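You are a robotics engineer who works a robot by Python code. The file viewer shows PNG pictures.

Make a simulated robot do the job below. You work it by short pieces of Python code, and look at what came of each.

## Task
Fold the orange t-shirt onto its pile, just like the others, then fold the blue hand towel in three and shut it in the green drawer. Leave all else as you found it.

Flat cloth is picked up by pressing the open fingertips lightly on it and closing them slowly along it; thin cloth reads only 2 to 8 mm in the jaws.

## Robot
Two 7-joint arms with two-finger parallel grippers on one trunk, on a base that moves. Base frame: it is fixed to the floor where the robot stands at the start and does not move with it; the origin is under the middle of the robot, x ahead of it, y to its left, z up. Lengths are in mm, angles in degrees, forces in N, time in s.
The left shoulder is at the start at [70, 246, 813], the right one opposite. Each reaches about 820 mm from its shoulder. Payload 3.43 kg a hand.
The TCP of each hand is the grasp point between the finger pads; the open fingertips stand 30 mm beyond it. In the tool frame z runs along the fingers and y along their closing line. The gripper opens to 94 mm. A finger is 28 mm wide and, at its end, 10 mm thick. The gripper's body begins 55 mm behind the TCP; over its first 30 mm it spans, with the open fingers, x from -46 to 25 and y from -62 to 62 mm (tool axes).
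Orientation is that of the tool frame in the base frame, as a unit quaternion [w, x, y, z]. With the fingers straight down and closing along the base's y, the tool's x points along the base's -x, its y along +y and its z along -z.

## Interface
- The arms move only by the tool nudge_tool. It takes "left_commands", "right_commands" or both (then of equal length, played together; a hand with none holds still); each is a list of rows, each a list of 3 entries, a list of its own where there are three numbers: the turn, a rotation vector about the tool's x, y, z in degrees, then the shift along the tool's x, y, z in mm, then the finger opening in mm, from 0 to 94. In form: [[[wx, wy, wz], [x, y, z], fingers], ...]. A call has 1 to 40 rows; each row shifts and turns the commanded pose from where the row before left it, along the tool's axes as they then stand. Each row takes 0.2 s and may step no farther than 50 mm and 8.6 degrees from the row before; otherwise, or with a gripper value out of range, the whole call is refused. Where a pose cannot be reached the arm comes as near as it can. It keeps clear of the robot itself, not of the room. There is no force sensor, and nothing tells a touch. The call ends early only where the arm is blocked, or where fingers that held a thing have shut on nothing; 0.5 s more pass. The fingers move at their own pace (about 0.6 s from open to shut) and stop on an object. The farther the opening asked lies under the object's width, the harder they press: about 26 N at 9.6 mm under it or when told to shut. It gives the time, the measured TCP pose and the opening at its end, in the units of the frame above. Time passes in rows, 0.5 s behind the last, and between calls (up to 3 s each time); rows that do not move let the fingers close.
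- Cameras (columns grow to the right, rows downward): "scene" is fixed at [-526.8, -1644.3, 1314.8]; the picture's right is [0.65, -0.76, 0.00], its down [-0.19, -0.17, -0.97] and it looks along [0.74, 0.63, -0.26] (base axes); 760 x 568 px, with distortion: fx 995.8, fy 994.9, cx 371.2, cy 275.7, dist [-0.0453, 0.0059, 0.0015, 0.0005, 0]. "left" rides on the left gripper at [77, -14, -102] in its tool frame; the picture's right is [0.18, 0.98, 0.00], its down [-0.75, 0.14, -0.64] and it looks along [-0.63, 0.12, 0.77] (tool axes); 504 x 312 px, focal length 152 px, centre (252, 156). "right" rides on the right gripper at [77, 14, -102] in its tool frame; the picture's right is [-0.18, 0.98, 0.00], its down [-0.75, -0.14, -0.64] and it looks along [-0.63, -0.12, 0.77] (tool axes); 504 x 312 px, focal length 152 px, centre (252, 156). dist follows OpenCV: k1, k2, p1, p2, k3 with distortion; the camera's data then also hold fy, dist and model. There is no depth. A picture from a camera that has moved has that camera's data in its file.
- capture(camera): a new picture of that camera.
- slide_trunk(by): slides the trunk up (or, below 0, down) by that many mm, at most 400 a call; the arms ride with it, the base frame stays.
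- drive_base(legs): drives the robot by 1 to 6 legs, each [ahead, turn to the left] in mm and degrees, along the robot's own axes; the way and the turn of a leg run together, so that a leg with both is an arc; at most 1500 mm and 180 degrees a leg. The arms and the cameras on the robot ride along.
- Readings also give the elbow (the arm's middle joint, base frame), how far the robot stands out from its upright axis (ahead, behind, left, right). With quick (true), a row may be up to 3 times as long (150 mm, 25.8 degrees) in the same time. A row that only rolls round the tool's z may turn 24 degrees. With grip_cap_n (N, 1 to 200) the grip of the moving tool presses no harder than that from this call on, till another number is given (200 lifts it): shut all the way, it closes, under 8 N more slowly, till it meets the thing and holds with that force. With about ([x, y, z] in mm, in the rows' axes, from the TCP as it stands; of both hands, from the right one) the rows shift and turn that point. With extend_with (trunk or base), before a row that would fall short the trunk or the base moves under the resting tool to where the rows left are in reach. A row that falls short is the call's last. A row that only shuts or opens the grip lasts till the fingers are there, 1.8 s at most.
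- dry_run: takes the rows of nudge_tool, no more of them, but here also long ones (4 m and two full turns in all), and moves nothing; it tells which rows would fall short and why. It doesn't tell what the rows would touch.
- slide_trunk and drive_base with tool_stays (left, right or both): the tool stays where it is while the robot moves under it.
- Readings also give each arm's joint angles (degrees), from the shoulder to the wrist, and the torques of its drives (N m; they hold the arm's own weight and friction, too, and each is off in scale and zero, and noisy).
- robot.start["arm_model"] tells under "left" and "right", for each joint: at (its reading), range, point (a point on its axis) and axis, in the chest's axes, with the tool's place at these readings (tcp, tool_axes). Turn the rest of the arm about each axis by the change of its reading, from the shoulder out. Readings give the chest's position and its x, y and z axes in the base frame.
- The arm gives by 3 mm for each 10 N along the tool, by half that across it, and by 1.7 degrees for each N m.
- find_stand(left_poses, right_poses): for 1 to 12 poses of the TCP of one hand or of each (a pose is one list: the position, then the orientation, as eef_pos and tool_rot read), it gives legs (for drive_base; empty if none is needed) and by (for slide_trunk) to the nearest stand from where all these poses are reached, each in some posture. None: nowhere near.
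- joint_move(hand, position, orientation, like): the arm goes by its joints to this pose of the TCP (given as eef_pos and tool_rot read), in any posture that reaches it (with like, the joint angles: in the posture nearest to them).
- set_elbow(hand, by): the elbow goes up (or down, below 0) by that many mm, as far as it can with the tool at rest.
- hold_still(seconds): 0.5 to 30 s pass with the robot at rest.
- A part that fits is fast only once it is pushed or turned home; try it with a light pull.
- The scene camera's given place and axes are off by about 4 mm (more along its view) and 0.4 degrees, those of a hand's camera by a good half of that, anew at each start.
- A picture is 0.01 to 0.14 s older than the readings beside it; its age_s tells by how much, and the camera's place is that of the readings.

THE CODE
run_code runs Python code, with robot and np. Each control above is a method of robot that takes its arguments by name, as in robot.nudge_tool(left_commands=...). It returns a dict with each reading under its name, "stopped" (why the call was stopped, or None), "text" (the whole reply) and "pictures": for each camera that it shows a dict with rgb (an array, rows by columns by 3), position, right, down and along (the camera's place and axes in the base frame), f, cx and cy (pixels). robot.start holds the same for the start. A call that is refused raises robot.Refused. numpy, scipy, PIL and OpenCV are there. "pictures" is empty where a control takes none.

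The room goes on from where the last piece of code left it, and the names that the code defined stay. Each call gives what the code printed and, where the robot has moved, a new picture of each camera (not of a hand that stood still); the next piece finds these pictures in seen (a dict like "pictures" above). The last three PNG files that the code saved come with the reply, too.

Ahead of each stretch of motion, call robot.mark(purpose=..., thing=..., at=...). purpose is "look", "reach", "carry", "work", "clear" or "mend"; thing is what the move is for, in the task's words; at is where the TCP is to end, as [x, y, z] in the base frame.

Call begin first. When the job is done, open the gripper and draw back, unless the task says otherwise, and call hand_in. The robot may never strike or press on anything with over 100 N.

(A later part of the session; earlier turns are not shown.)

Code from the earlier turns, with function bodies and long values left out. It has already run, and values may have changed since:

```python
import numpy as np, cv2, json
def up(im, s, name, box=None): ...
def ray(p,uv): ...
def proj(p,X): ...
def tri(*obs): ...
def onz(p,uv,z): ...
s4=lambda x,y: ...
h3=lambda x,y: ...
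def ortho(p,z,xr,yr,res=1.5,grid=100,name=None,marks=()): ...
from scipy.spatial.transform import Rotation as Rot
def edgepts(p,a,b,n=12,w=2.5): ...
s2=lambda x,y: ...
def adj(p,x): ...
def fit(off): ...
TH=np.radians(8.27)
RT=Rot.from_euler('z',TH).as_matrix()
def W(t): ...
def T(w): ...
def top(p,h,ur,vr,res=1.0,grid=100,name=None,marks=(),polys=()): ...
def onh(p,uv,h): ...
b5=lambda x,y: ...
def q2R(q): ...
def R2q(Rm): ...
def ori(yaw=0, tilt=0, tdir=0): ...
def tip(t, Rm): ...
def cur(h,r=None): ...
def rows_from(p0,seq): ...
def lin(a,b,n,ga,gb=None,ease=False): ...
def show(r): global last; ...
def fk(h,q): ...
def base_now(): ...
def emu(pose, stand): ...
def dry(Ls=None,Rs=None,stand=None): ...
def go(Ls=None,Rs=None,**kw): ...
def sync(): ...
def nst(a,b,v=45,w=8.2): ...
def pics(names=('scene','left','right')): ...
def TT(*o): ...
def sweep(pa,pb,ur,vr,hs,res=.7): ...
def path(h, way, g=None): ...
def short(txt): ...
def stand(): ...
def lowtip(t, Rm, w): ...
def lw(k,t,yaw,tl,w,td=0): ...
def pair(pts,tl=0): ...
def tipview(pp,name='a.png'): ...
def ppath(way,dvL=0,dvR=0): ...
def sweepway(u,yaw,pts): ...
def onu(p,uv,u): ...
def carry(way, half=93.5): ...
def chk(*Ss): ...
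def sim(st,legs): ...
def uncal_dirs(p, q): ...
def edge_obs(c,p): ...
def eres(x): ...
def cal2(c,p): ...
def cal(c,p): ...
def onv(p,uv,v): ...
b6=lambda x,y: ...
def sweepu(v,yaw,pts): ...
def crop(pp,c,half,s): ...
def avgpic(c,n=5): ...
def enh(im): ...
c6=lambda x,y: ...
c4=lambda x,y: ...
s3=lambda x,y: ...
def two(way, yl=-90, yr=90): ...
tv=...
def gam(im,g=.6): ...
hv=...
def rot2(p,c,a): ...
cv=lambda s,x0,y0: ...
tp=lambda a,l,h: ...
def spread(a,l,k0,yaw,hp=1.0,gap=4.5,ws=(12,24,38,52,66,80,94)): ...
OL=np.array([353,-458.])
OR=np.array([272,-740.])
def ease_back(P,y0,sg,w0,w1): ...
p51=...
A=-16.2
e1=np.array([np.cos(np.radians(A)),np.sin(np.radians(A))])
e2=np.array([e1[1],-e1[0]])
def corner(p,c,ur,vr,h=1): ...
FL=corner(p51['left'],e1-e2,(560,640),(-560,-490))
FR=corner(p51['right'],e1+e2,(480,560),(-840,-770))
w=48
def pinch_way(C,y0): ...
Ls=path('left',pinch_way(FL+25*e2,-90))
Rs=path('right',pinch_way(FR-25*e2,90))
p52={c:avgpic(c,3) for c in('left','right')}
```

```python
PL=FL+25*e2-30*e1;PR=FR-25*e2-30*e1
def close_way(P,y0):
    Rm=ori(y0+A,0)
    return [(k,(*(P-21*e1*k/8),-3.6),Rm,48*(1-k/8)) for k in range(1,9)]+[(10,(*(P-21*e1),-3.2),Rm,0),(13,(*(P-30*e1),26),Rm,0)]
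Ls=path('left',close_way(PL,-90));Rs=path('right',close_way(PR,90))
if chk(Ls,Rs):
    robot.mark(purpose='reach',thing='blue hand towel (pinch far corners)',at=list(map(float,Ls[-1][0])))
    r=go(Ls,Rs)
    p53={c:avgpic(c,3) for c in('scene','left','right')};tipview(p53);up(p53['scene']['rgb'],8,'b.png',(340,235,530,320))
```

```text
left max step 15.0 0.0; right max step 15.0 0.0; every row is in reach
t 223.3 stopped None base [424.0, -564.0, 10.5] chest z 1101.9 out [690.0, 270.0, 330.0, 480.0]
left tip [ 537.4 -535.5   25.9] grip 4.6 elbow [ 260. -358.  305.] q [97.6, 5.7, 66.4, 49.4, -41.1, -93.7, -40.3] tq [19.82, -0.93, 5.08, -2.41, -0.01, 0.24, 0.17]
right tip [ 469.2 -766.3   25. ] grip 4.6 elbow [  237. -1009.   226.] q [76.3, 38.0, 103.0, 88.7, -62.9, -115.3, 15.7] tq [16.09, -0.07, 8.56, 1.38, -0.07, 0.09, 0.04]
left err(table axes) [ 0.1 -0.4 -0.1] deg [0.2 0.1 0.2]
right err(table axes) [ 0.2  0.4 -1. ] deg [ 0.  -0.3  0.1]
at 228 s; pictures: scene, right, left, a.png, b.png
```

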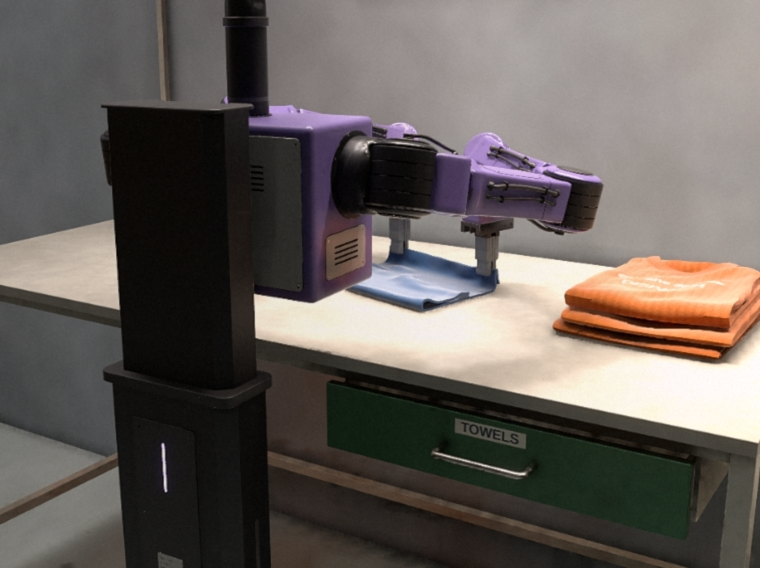

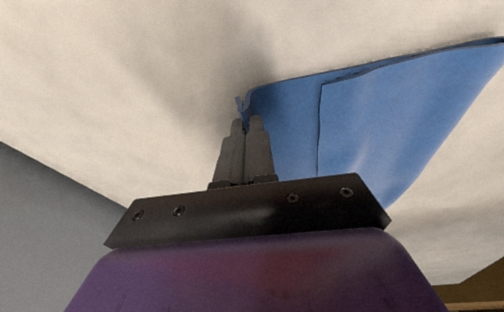

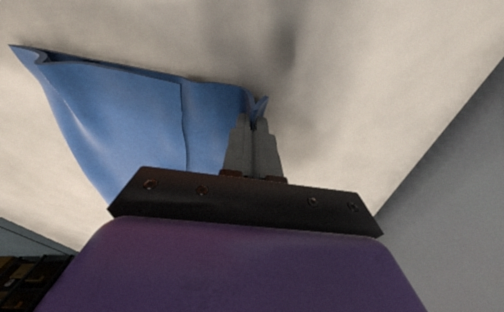

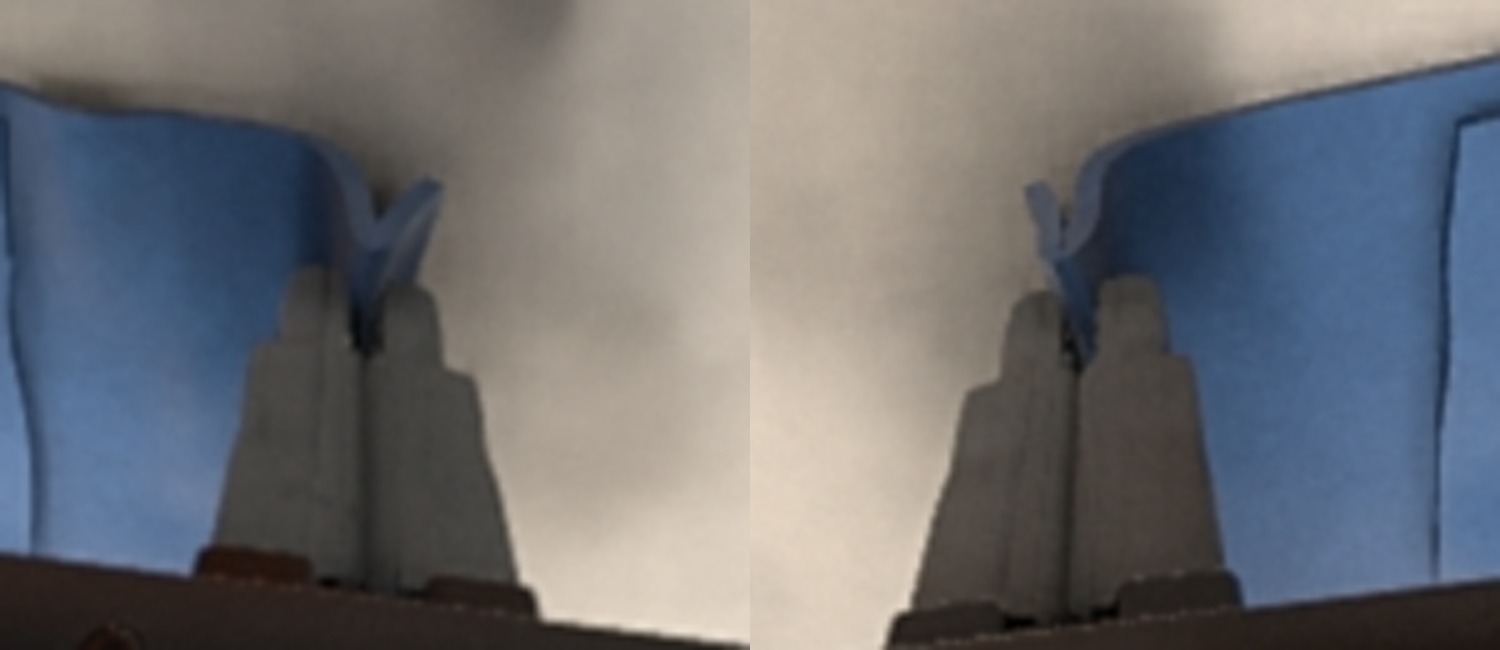

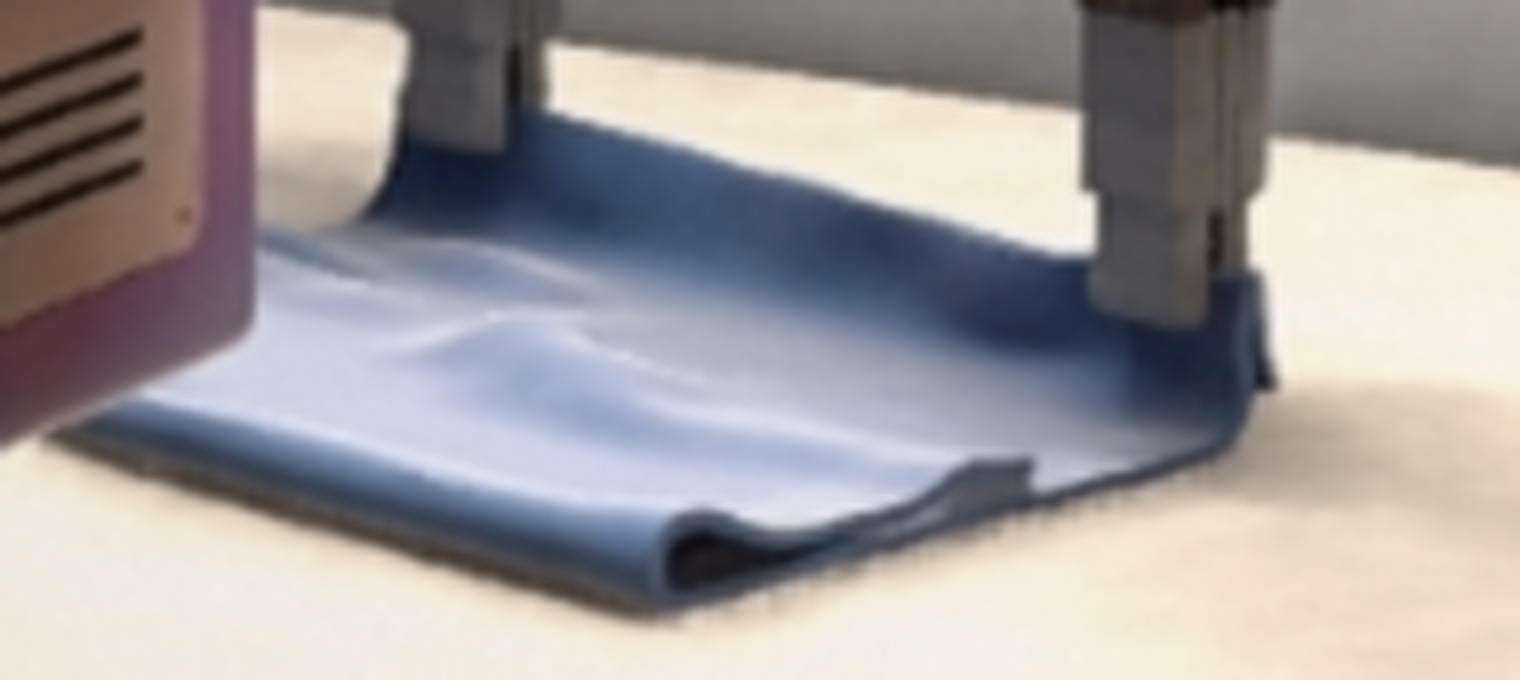

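```python
A=-15.8;e1=np.array([np.cos(np.radians(A)),np.sin(np.radians(A))]);e2=np.array([e1[1],-e1[0]])
def arc(P,y0,D):
    o=lambda tl:ori(y0+A,tl,A)
    return [(3,(*(P-.36*D*e1),58),o(2)),(6,(*(P-.62*D*e1),66),o(6)),(9,(*(P-.88*D*e1),48),o(10)),(12,(*(P-D*e1),24),o(10))]
Ls=path('left',arc(PL,-90,171));Rs=path('right',arc(PR,90,164))
if chk(Ls,Rs):
    robot.mark(purpose='work',thing='blue hand towel (fold far third over)',at=list(map(float,Ls[-1][0])))
    r=go(Ls,Rs)
    p54={c:avgpic(c,4) for c in('scene','left','right')};tipview(p54);up(p54['scene']['rgb'],8,'b.png',(340,235,530,320));tv(p54,ur=(200,560),vr=(-830,-420))
```

```text
left max step 18.2 1.3; right max step 17.6 1.3; every row is in reach
t 235.0 stopped None base [424.0, -564.0, 10.5] chest z 1102.5 out [530.0, 270.0, 460.0, 500.0]
left tip [ 401.7 -497.2   23.7] grip 4.6 elbow [ 204. -218.  360.] q [112.2, 34.6, 59.2, 108.7, -65.6, -72.8, -17.5] tq [14.93, -0.87, 7.33, -1.37, -0.09, 0.23, 0.14]
right tip [ 340.3 -730.1   23.3] grip 4.3 elbow [  213. -1044.   230.] q [76.4, 46.4, 96.7, 124.3, -71.7, -114.2, 42.3] tq [11.34, -0.08, 7.54, 1.29, -0.23, -0.06, 0.03]
left err(table axes) [ 0.1 -0.2 -0.2] deg [0.1 0.1 0. ]
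right err(table axes) [ 0.5  0.3 -0.6] deg [0.2 0.  0.1]
at 235 s; pictures: scene, right, left, a.png, b.png, c2.png
```

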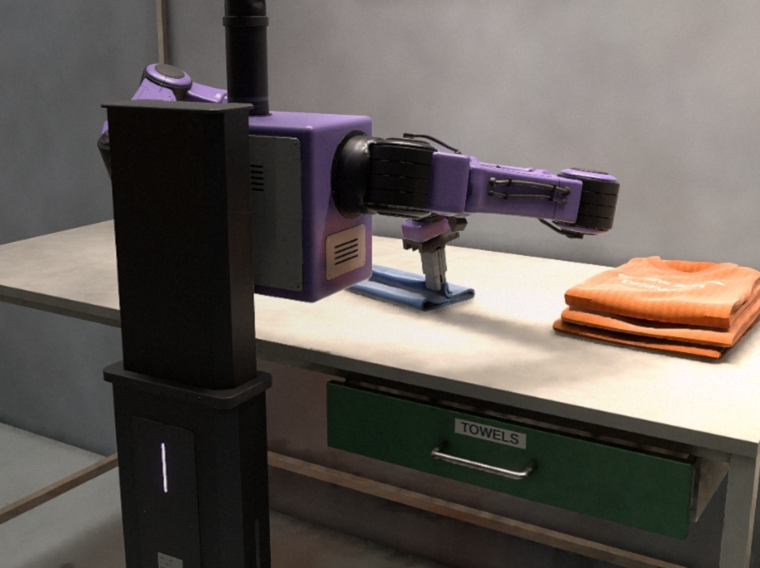

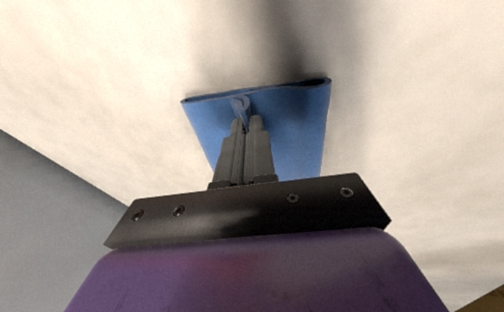

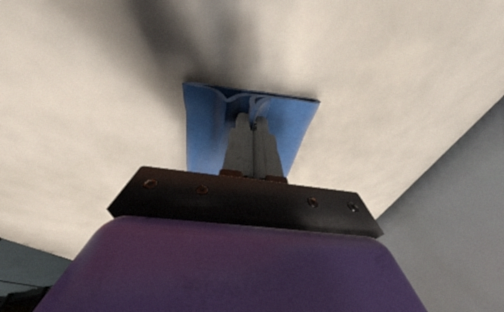

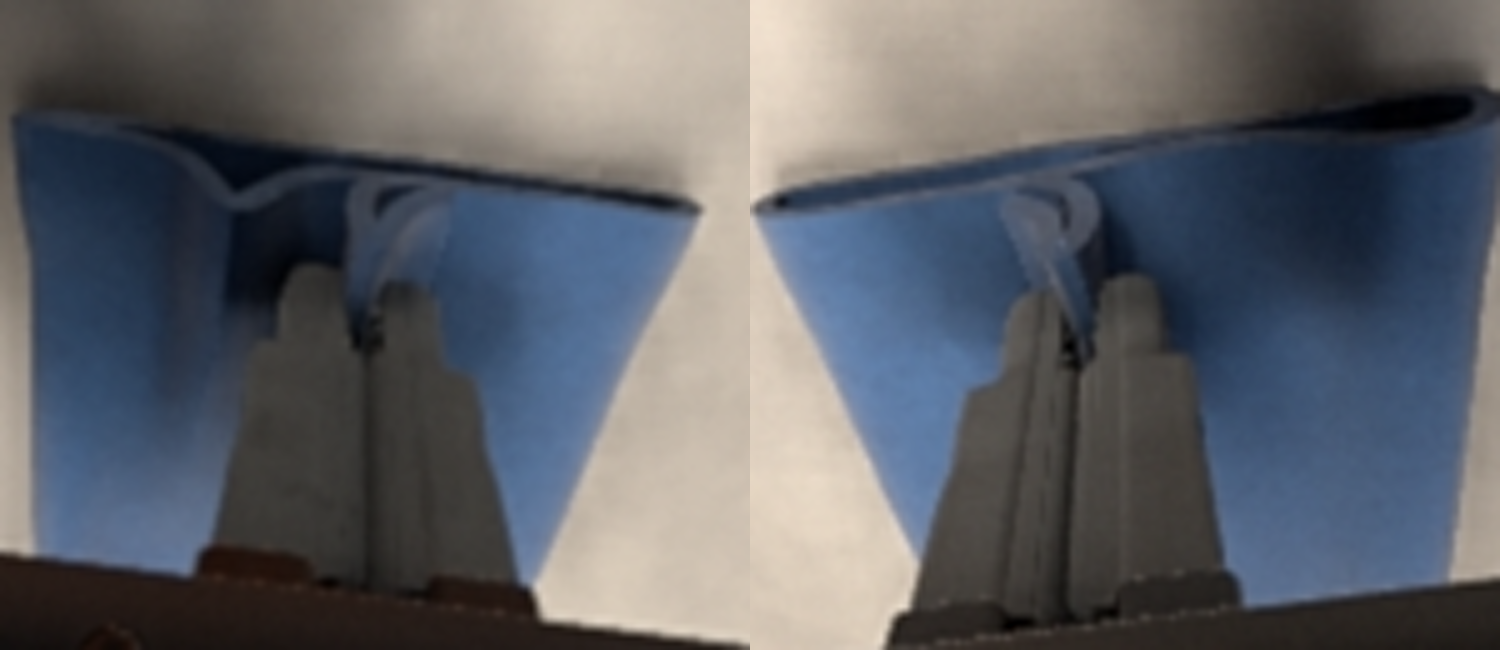

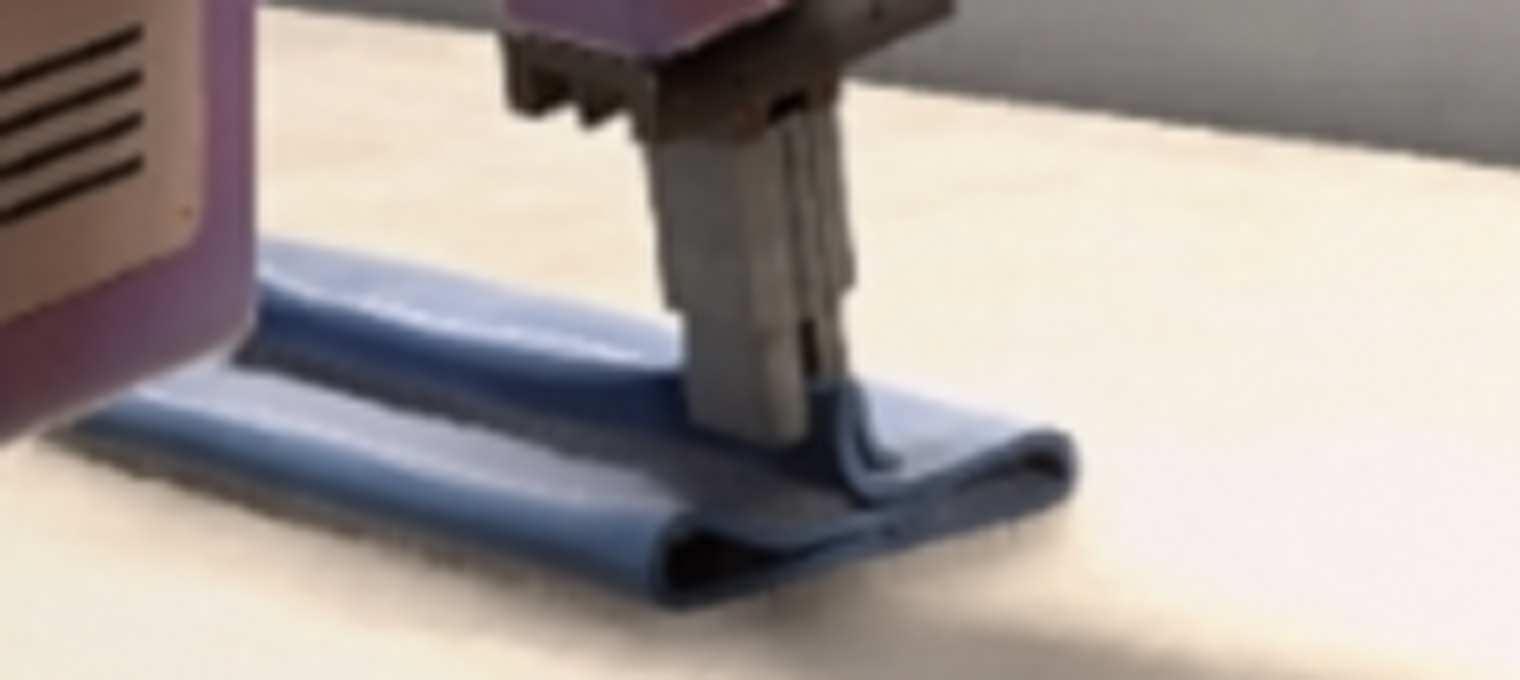

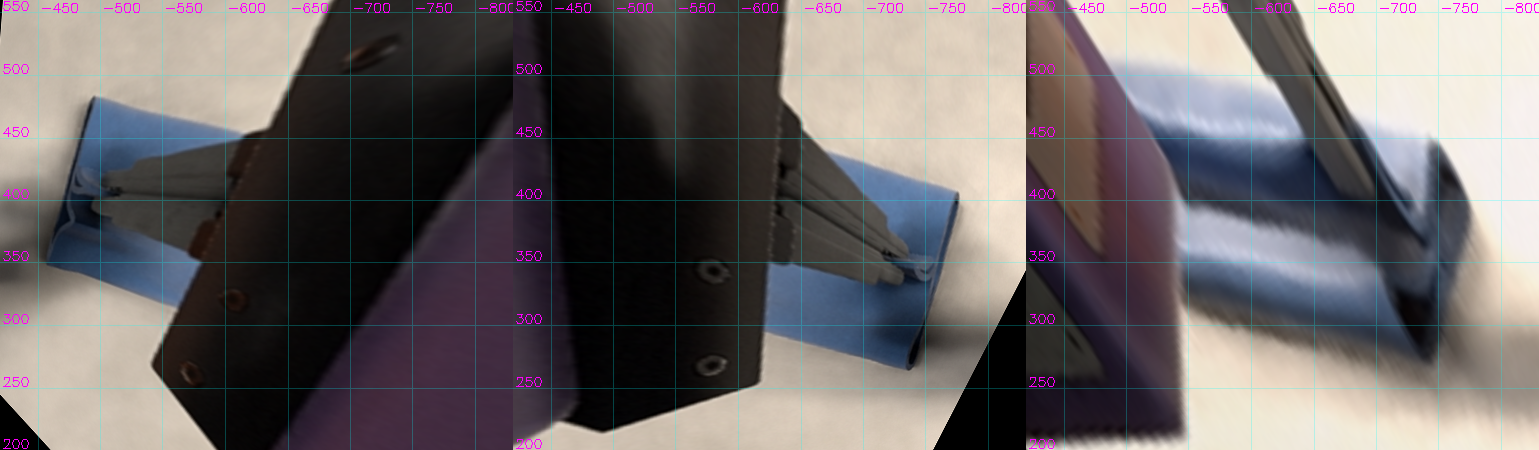

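```python
QL=PL-171*e1;QR=PR-164*e1
def rel(Q,y0):
    o=lambda tl:ori(y0+A,tl,A)
    return [(3,(*(Q-16*e1),25),o(2),38),(6,(*(Q-8*e1),50),o(-4),38),(9,(*(Q+36*e1),48),o(-10),16)]
Ls=path('left',rel(QL,-90));Rs=path('right',rel(QR,90))
if chk(Ls,Rs):
    robot.mark(purpose='clear',thing='blue hand towel (let go of far third)',at=list(map(float,Ls[-1][0])))
    r=go(Ls,Rs)
    p55={c:avgpic(c,4) for c in('scene','left','right')};hv(p55,box=(150,50,360,190));up(p55['scene']['rgb'],8,'b.png',(340,235,530,320));tv(p55,ur=(200,560),vr=(-830,-420),h=8)
```

```text
left max step 20.7 2.7; right max step 20.7 2.7; every row is in reach
t 237.6 stopped None base [424.0, -564.0, 10.5] chest z 1102.3 out [620.0, 270.0, 390.0, 490.0]
left tip [ 436.5 -506.9   47.7] grip 15.9 elbow [ 240. -293.  356.] q [108.8, 18.4, 60.4, 77.8, -31.7, -96.5, -29.1] tq [17.88, -0.96, 6.71, -2.62, 0.11, 0.26, 0.23]
right tip [ 375.  -739.3   47.1] grip 16.2 elbow [  226. -1029.   240.] q [79.1, 42.8, 100.6, 102.9, -46.7, -119.5, 28.7] tq [13.79, 0.49, 8.4, 1.16, 0.07, 0.15, 0.04]
left err(table axes) [ 0.2  0.  -0.2] deg [-0.2 -0.   0.1]
right err(table axes) [ 0.5  1.  -0.9] deg [ 0.1 -0.   0.2]
at 238 s; pictures: scene, right, left, a.png, b.png, c2.png
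```

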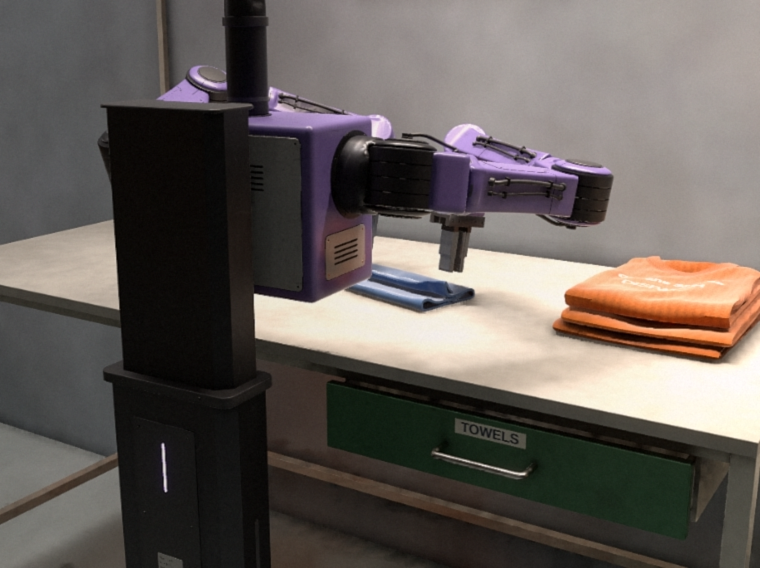

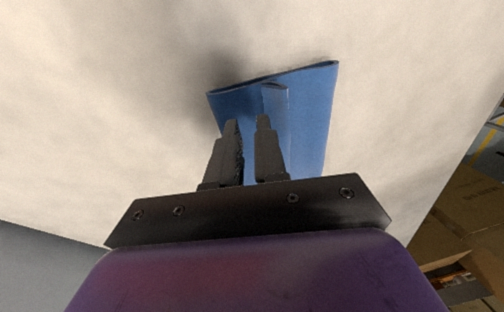

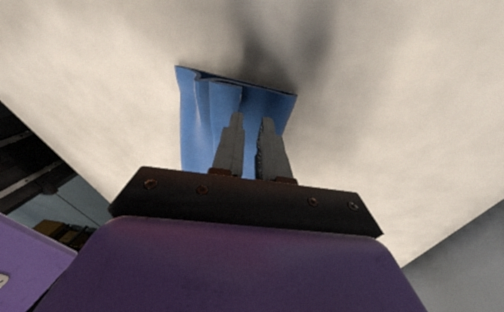

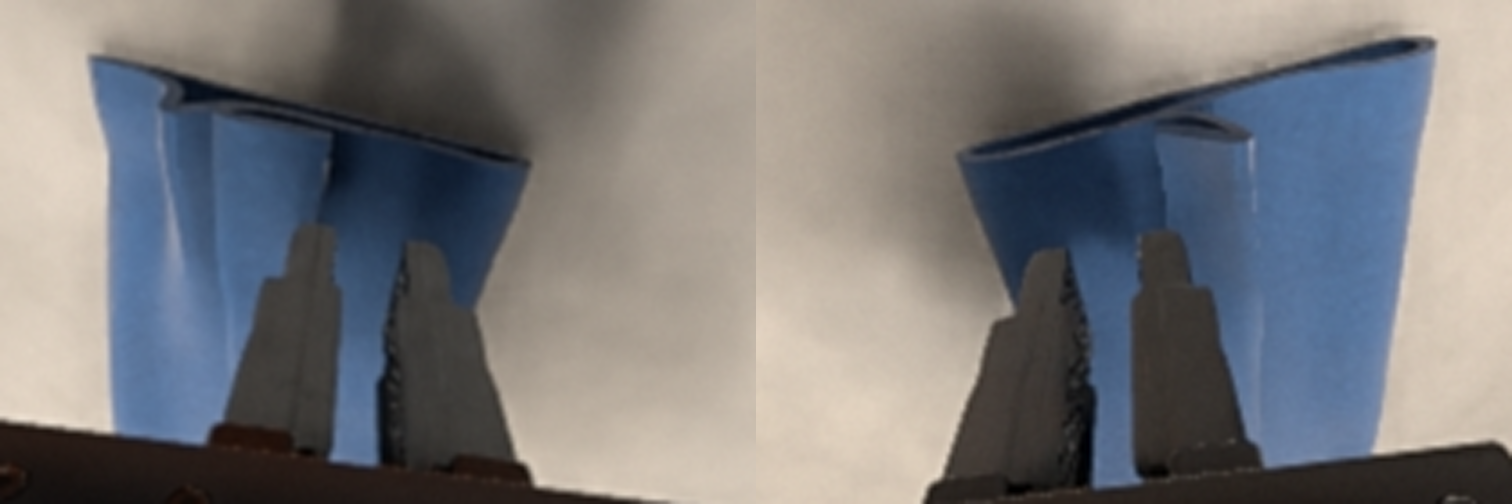

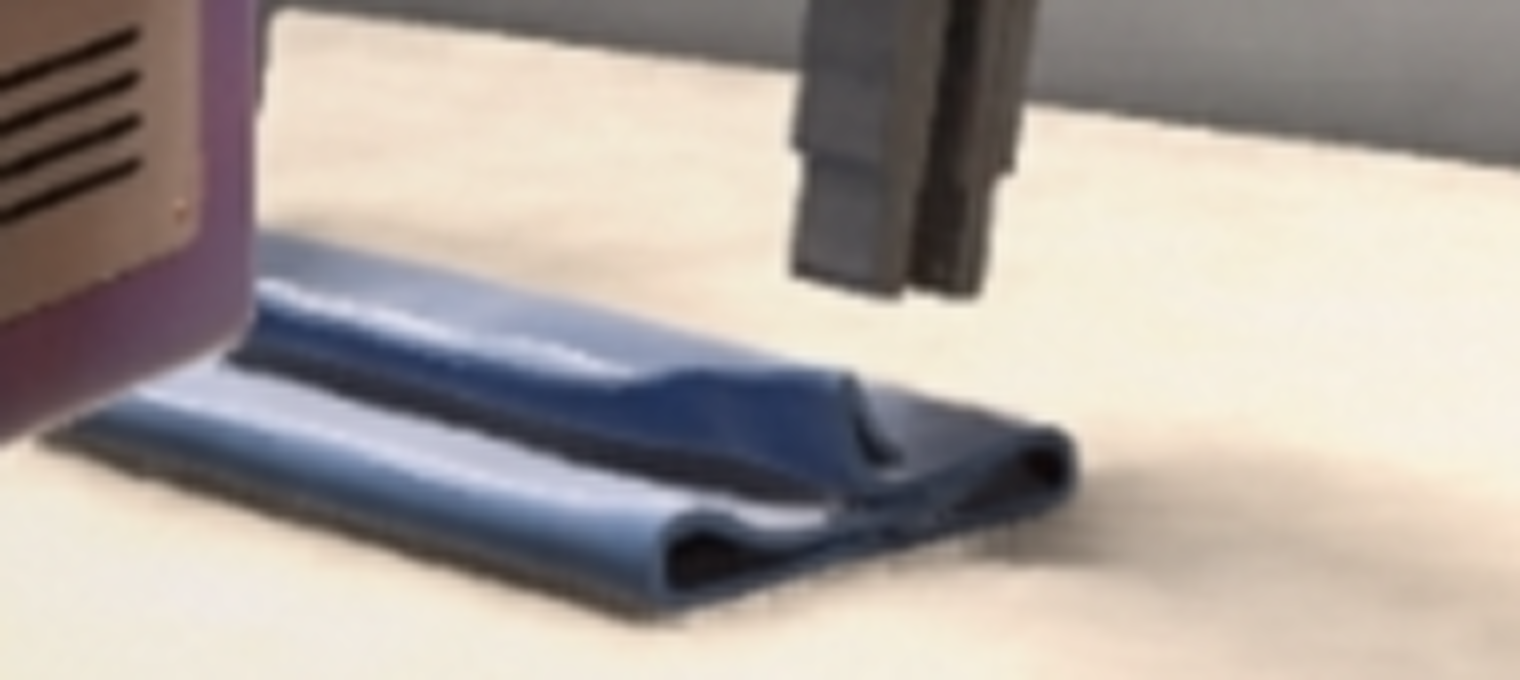

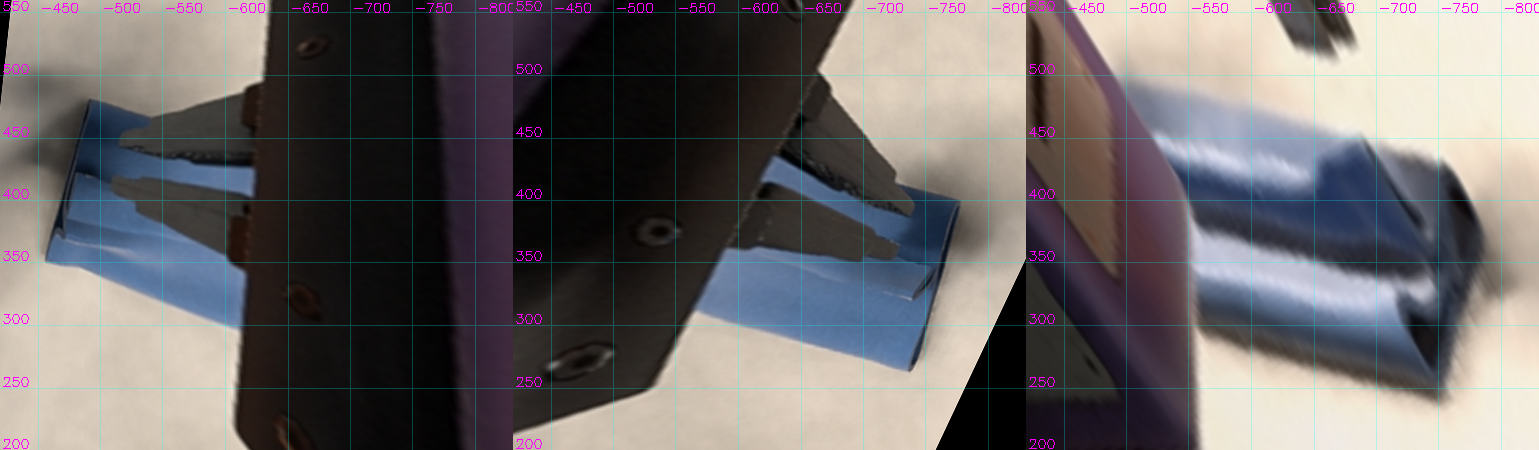

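```python
A=-16.2;e1=np.array([np.cos(np.radians(A)),np.sin(np.radians(A))]);e2=np.array([e1[1],-e1[0]])
OL=np.array([351,-457.]);OR=np.array([264,-738.])
def spread_back(P,y0,hp=3.5,gap=4.5):
    f=lambda k,h,w,g=gap,d=0:lw(k,(*(P+d*e1),h),y0+A,-np.degrees(np.arcsin(g/(w+10))),w,A)
    way=[f(2,30,12),f(5,hp+1,12),f(6,hp,12)]
    for i,w in enumerate((24,38,52,66,80,94)): way.append(f(7+i,hp,w))
    way+=[f(13,hp,94),f(15,30,94),f(18,62,94,0)]
    return way
Ls=path('left',spread_back(OL+120*e1+46*e2,-90));Rs=path('right',spread_back(OR+127*e1-46*e2,90))
if chk(Ls,Rs):
    robot.mark(purpose='work',thing='blue hand towel (smooth the folded edge flat)',at=list(map(float,Ls[12][0])))
    r=go(Ls,Rs)
    p56={c:avgpic(c,4) for c in('scene','left','right')};hv(p56,box=(150,30,360,190));up(p56['scene']['rgb'],8,'b.png',(340,235,530,320));tv(p56,ur=(200,560),vr=(-830,-420),h=8)
```

```text
left max step 56.8 4.2; right max step 16.1 4.2; every row is in reach
Traceback (most recent call last):
  File "code94", line 12, in <module>
    r=go(Ls,Rs)
  File "code10", line 10, in go
    r=robot.nudge_tool(**a,**kw)
Refused: row 18 steps farther than a row can; nothing moved
at 238 s; pictures: scene
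```

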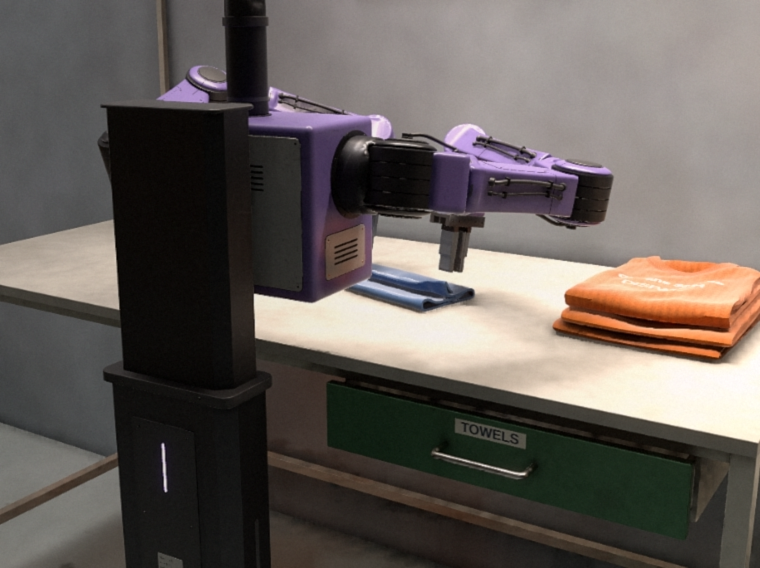

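```python
def spread_back(P,y0,hp=3.5,gap=4.5):
    f=lambda k,h,w:lw(k,(*P,h),y0+A,-np.degrees(np.arcsin(gap/(w+10))),w,A)
    way=[f(2,30,12),f(5,hp+1,12),f(6,hp,12)]
    for i,w in enumerate((24,38,52,66,80,94)): way.append(f(7+i,hp,w))
    way+=[f(13,hp,94),f(15,30,94),f(18,62,94)]
    return way
Ls=path('left',spread_back(OL+120*e1+46*e2,-90));Rs=path('right',spread_back(OR+127*e1-46*e2,90))
if chk(Ls,Rs):
    robot.mark(purpose='work',thing='blue hand towel (smooth the folded edge flat)',at=list(map(float,Ls[12][0])))
    r=go(Ls,Rs)
    p56={c:avgpic(c,4) for c in('scene','left','right')};hv(p56,box=(150,30,360,190));up(p56['scene']['rgb'],8,'b.png',(340,235,530,320));tv(p56,ur=(200,560),vr=(-830,-420),h=8)
```

```text
left max step 17.6 4.2; right max step 16.2 4.2; every row is in reach
t 241.7 stopped None base [424.0, -564.0, 10.5] chest z 1101.7 out [560.0, 270.0, 420.0, 480.0]
left tip [ 399.3 -519.1   63.9] grip 94.0 elbow [ 220. -261.  380.] q [114.9, 25.2, 61.1, 95.7, -40.7, -87.2, -22.5] tq [16.91, -1.09, 7.11, -2.87, 0.18, 0.15, 0.19]
right tip [ 344.7 -712.7   63.5] grip 94.0 elbow [  229. -1026.   253.] q [82.8, 42.2, 98.6, 113.8, -51.4, -117.4, 39.1] tq [13.54, -0.57, 7.98, 0.0, 0.15, 0.0, 0.07]
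left err(table axes) [ 0.7 -0.3 -0.5] deg [-0.1  0.3 -0. ]
right err(table axes) [ 0.6  0.6 -0.9] deg [0.1 0.  0.1]
at 242 s; pictures: scene, right, left, a.png, b.png, c2.png
```

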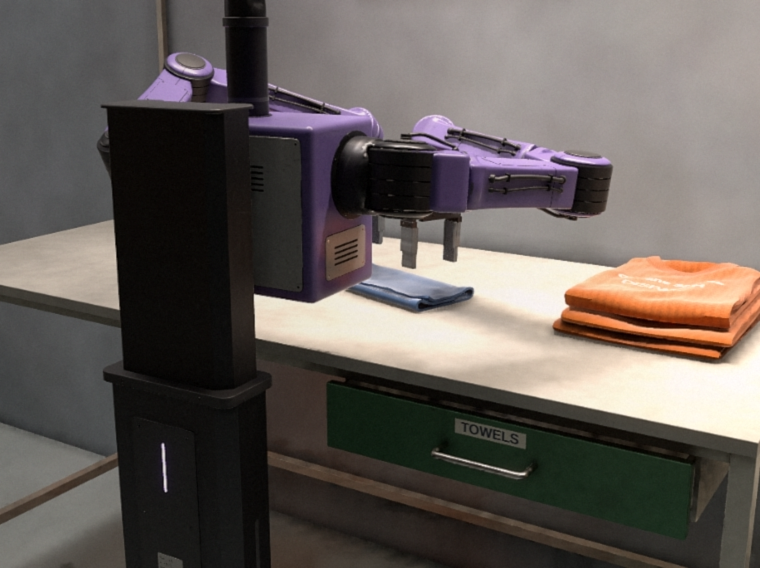

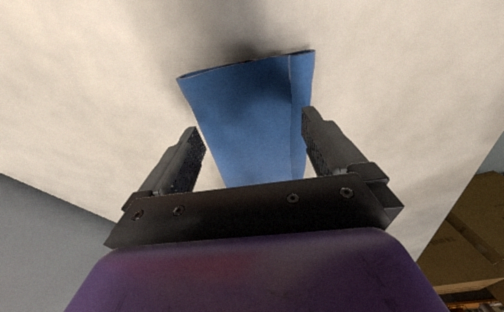

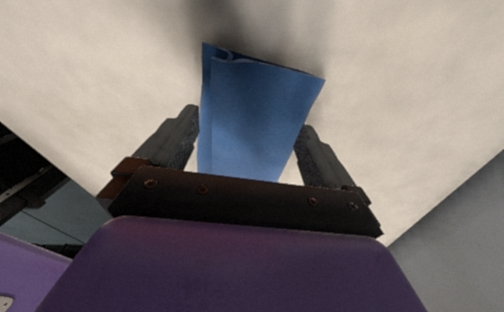

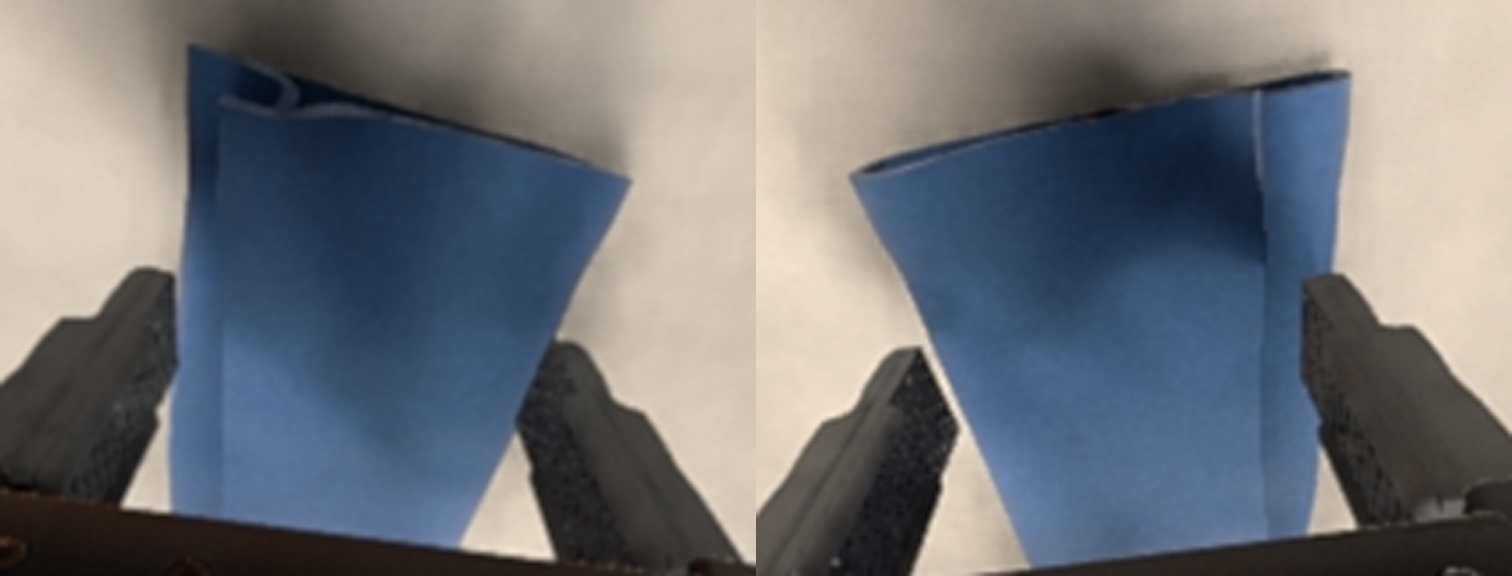

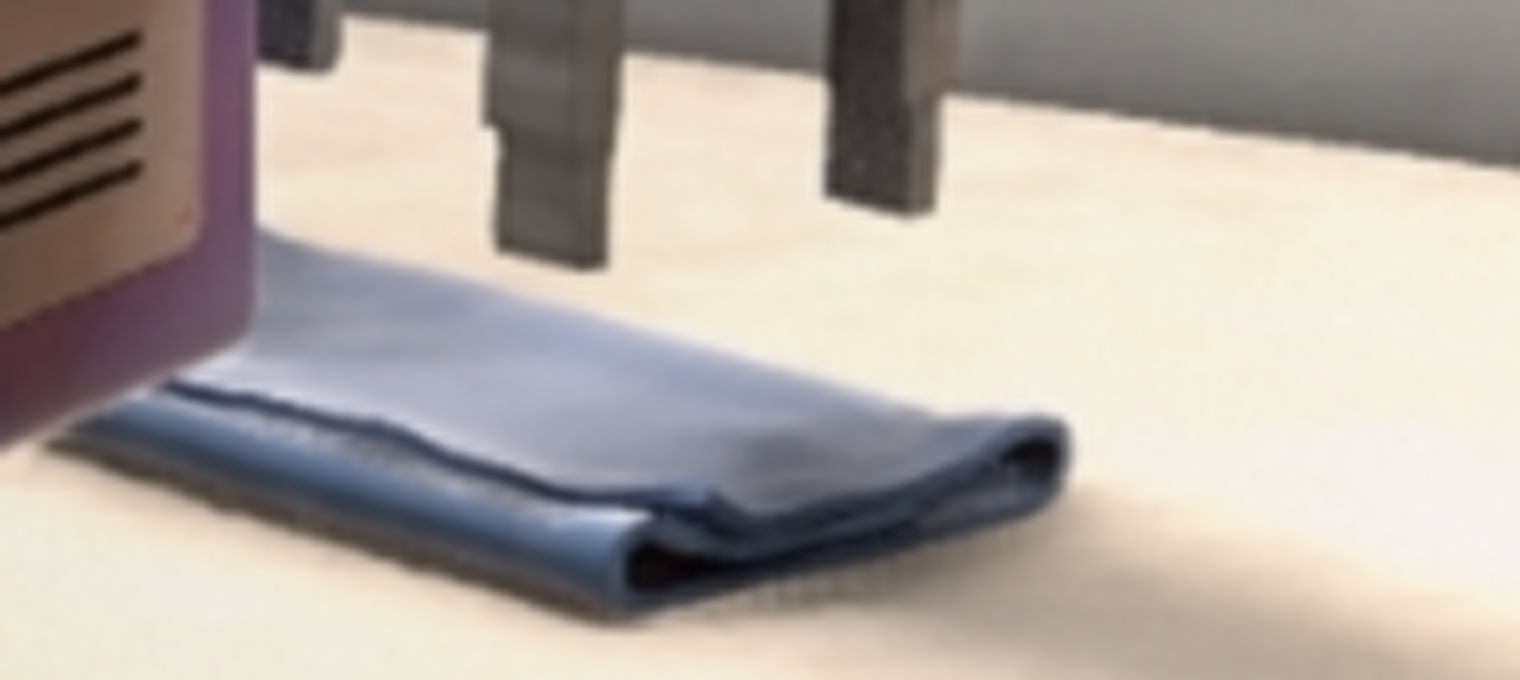

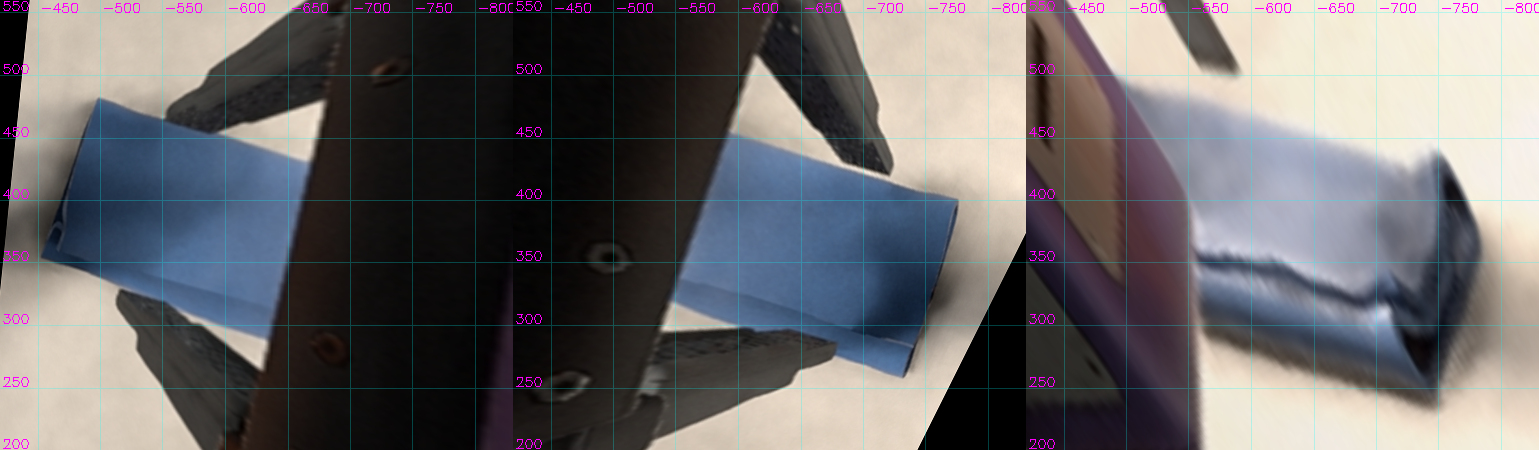

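```python
print(stand())
S=avgpic('scene',10)
up(gam(S['rgb'],.7),4,'b.png',(310,365,720,560))
up(gam(S['rgb'],.8),12,'a.png',(420,430,545,490))
print(robot.start['arm_model']['right'])
```

```text
(np.float64(-89.5), np.float64(-619.1), np.float64(2.2), 1101.7)
{'at': [155.96, 32.18, 66.77, 83.43, 21.1, -146.16, 108.79], 'range': [[-66.0, 170.0], [-23.0, 147.0], [-147.0, 147.0], [2.0, 144.0], [-164.0, 164.0], [-164.0, 164.0], [-172.0, 172.0]], 'point': [[69.9, -177.1, 0.1], [69.9, -246.3, 0.1], [99.8, -292.5, 67.2], [186.3, -377.4, 232.4], [258.3, -319.6, 294.1], [393.7, -157.7, 378.9], [393.7, -157.7, 323.9]], 'axis': [[0.0, -1.0, 0.0], [0.9133, 0.0, -0.4073], [0.3447, -0.5326, 0.773], [-0.7537, 0.3338, 0.5661], [0.5953, 0.7117, 0.373], [0.8199, 0.279, -0.4999], [0.0001, 0.0004, -1.0]], 'slides': [False, False, False, False, False, False, False], 'tcp': [393.7, -157.6, 188.9], 'tool_axes': [[-1.0, 0.0003, -0.0001], [0.0003, 1.0, 0.0004], [0.0001, 0.0004, -1.0]]}
at 242 s; pictures: b.png, a.png
```

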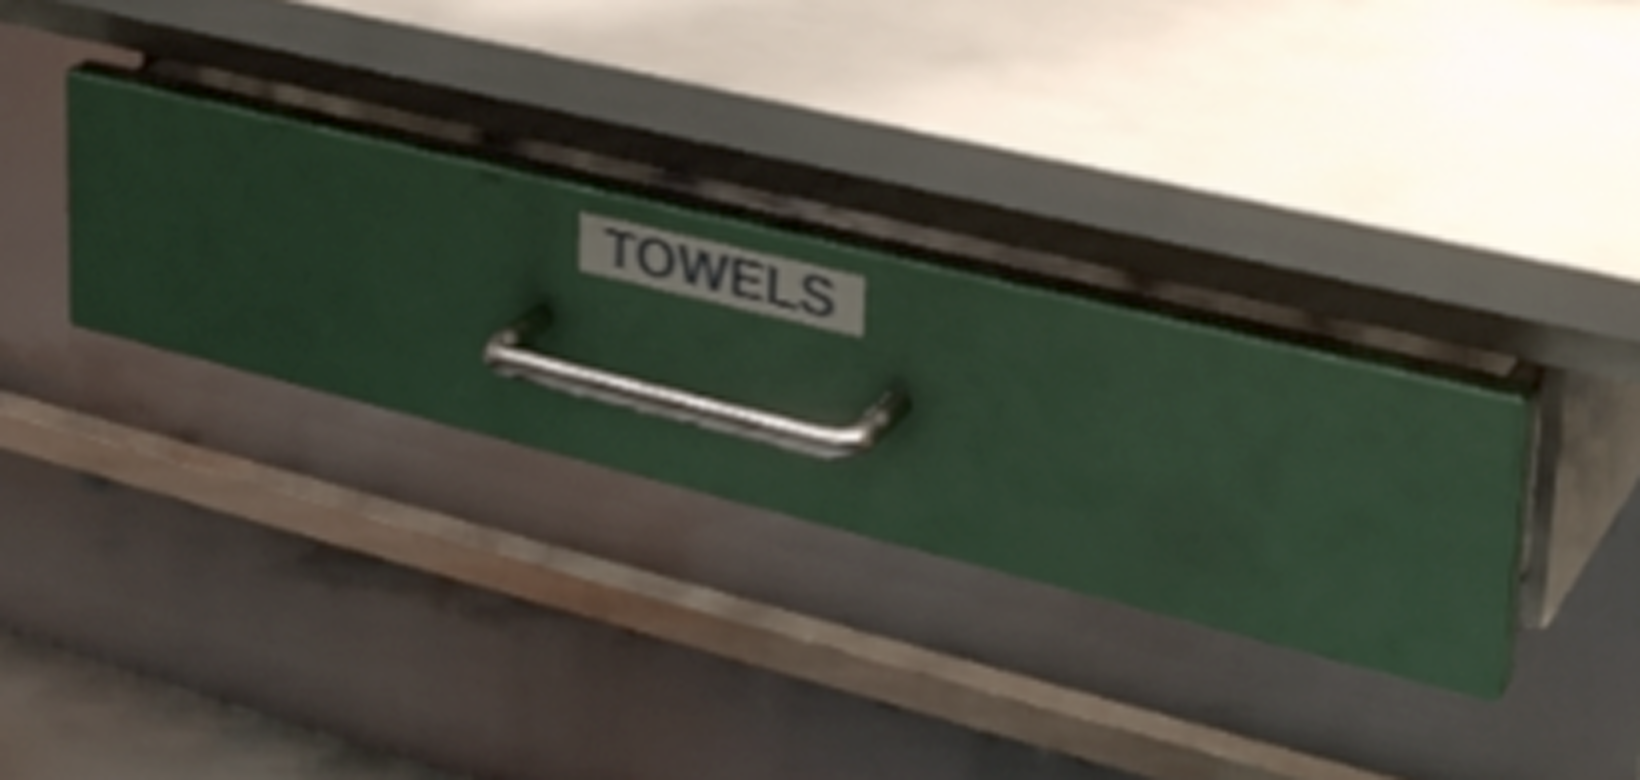

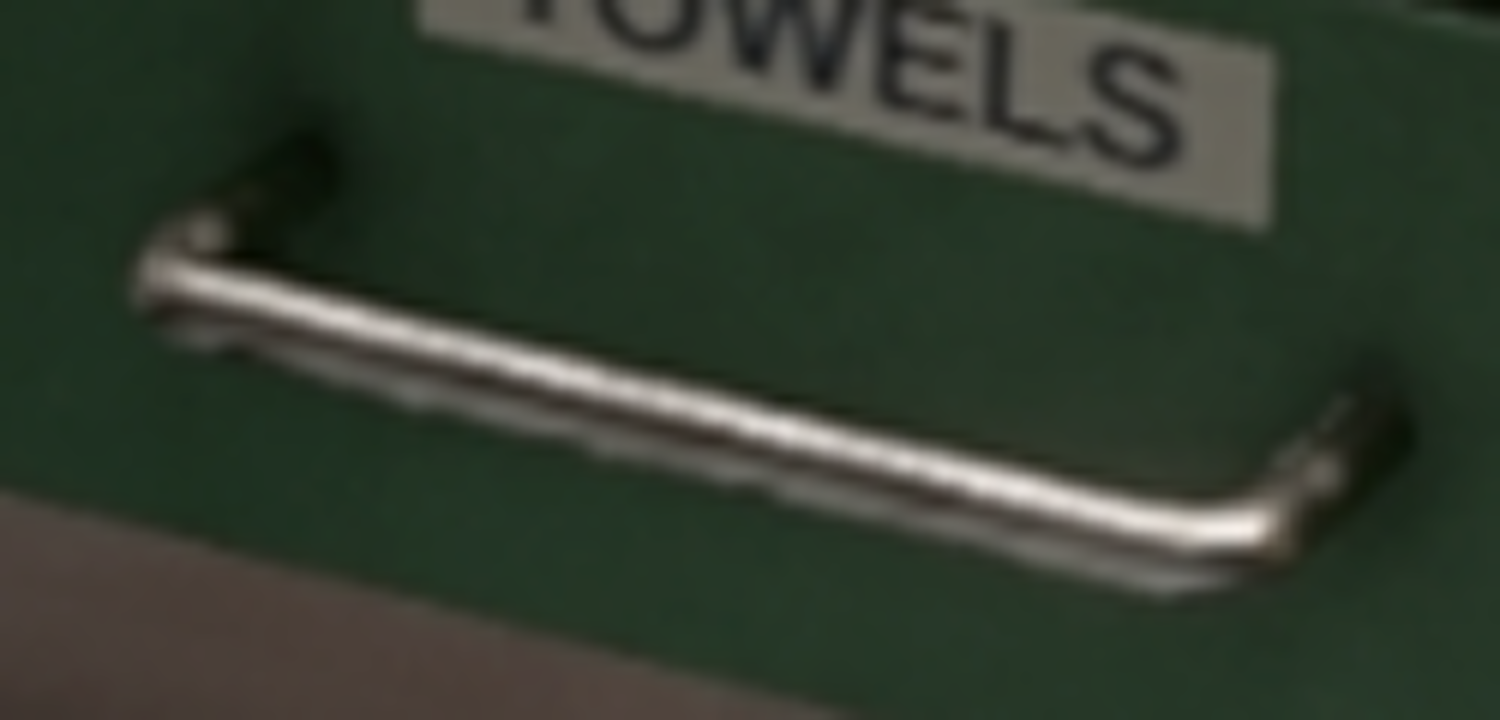

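```python
def unemu(pose,st):
    c=W((st[0],st[1],0));c[2]=st[3];Ra=Rot.from_euler('z',TH+np.radians(st[2])).as_matrix()
    c0,h0=base_now();Rb=Rot.from_euler('z',h0).as_matrix()
    return (Ra@Rb.T@(pose[0]-c0)+c,Ra@Rb.T@pose[1])
BAR=np.array([-32,-997,-102.])
def hpose(du,tl,back=0,yaw=90):
    Rm=ori(yaw,tl,0);z=RT.T@Rm[:,2]
    return tip(BAR+[du,0,0]+(18-back)*z,Rm)
ML=np.array([418,-475.5]);MR=np.array([330,-754.5]);A=-17.5;e1=np.array([np.cos(np.radians(A)),np.sin(np.radians(A))]);e2=np.array([e1[1],-e1[0]])
for legs in ([[-100,-42]],[[-100,-32]],[[-80,-52]],[[0,-42],[-92,0]]):
  st=(*sim(stand(),legs),1102)
  for tl,yaw in((50,90),(35,90),(50,-90)):
    p0=unemu(cur('right'),st)
    s=lin(p0,hpose(0,tl,70,yaw),8,55)+lin(hpose(0,tl,70,yaw),hpose(0,tl,0,yaw),2,55)+lin(hpose(0,tl,0,yaw),hpose(-300,tl,0,yaw),6,55)
    q=tip((-200,-950,80),ori(0,0));s+=lin(s[-1][:2],q,6,55)
    q2=tip((*(MR-25*e2),0),ori(A,0));s+=lin(q,q2,8,55)
    t=dry(None,s,st);print(st,tl,yaw,T(p0[0]).round(),t[:20] if t.startswith('every') else short(t))
```

```text
(np.float64(-182.1), np.float64(-587.6), np.float64(-39.8), 1102) 50 90 [  78. -949.   94.] {'r': ([5, 6, 7, 8, 9, 10, 11, 12, 13, 14, 15, 16, 17, 18, 19, 20, 21, 22, 23, 24, 25, 26, 27, 28, 29, 30], 'joint 4 at its end (1 is at ')}
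(np.float64(-182.1), np.float64(-587.6), np.float64(-39.8), 1102) 35 90 [  78. -949.   94.] {'r': ([6, 7, 8, 18, 19, 20, 21, 22, 23, 24, 25, 26, 27, 28, 29, 30], 'joint 4 at its end (1 is at ')}
(np.float64(-182.1), np.float64(-587.6), np.float64(-39.8), 1102) 50 -90 [  78. -949.   94.] {'r': ([19, 20, 21, 22, 23, 24, 25, 26, 27, 28, 29, 30], 'joint 4 at its end (1 is at ')}
(np.float64(-185.4), np.float64(-595.6), np.float64(-29.8), 1102) 50 90 [ 134. -906.   94.] {'r': ([4, 5, 6, 7, 8, 9, 10, 11, 12, 13, 14, 15, 16, 17, 18, 19, 20, 21, 22, 23, 24, 25, 29, 30], 'joint 4 at its end (1 is at ')}
(np.float64(-185.4), np.float64(-595.6), np.float64(-29.8), 1102) 35 90 [ 134. -906.   94.] {'r': ([4, 5, 6, 7, 8, 9, 10, 11, 12, 13, 14, 15, 16, 17, 18, 19, 20, 21, 22, 23, 24, 25, 29, 30], 'joint 4 at its end (1 is at ')}
(np.float64(-185.4), np.float64(-595.6), np.float64(-29.8), 1102) 50 -90 [ 134. -906.   94.] {'r': ([6, 7, 8, 19, 20, 21, 22, 23, 24, 25, 26, 27, 28, 29, 30], 'joint 4 at its end (1 is at ')}
(np.float64(-160.2), np.float64(-587.9), np.float64(-49.8), 1102) 50 90 [  34. -989.   94.] {'r': ([18, 19, 20, 21, 22, 23, 24, 25, 26, 27, 28, 29, 30], 'joint 4 at its end (1 is at ')}
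(np.float64(-160.2), np.float64(-587.9), np.float64(-49.8), 1102) 35 90 [  34. -989.   94.] {'r': ([18, 19, 20, 21, 22, 23, 24, 25, 26, 27, 28, 29, 30], 'joint 4 at its end (1 is at ')}
(np.float64(-160.2), np.float64(-587.9), np.float64(-49.8), 1102) 50 -90 [  34. -989.   94.] {'r': ([19, 20, 21, 22, 23, 24, 25, 26, 27, 28, 29, 30], 'joint 4 at its end (1 is at ')}
(np.float64(-160.2), np.float64(-560.2), np.float64(-39.8), 1102) 50 90 [ 100. -922.   94.] {'r': ([5, 6, 7, 8, 19, 20, 21, 22, 23, 24, 25, 26, 27, 28, 29, 30], 'joint 4 at its end (1 is at ')}
(np.float64(-160.2), np.float64(-560.2), np.float64(-39.8), 1102) 35 90 [ 100. -922.   94.] {'r': ([18, 19, 20, 21, 22, 23, 24, 25, 26, 27, 28, 29, 30], 'joint 4 at its end (1 is at ')}
(np.float64(-160.2), np.float64(-560.2), np.float64(-39.8), 1102) 50 -90 [ 100. -922.   94.] {'r': ([19, 20, 21, 22, 23, 24, 25, 26, 27, 28, 29, 30], 'joint 2, 4 at its end (1 is ')}
at 242 s; pictures: scene
```

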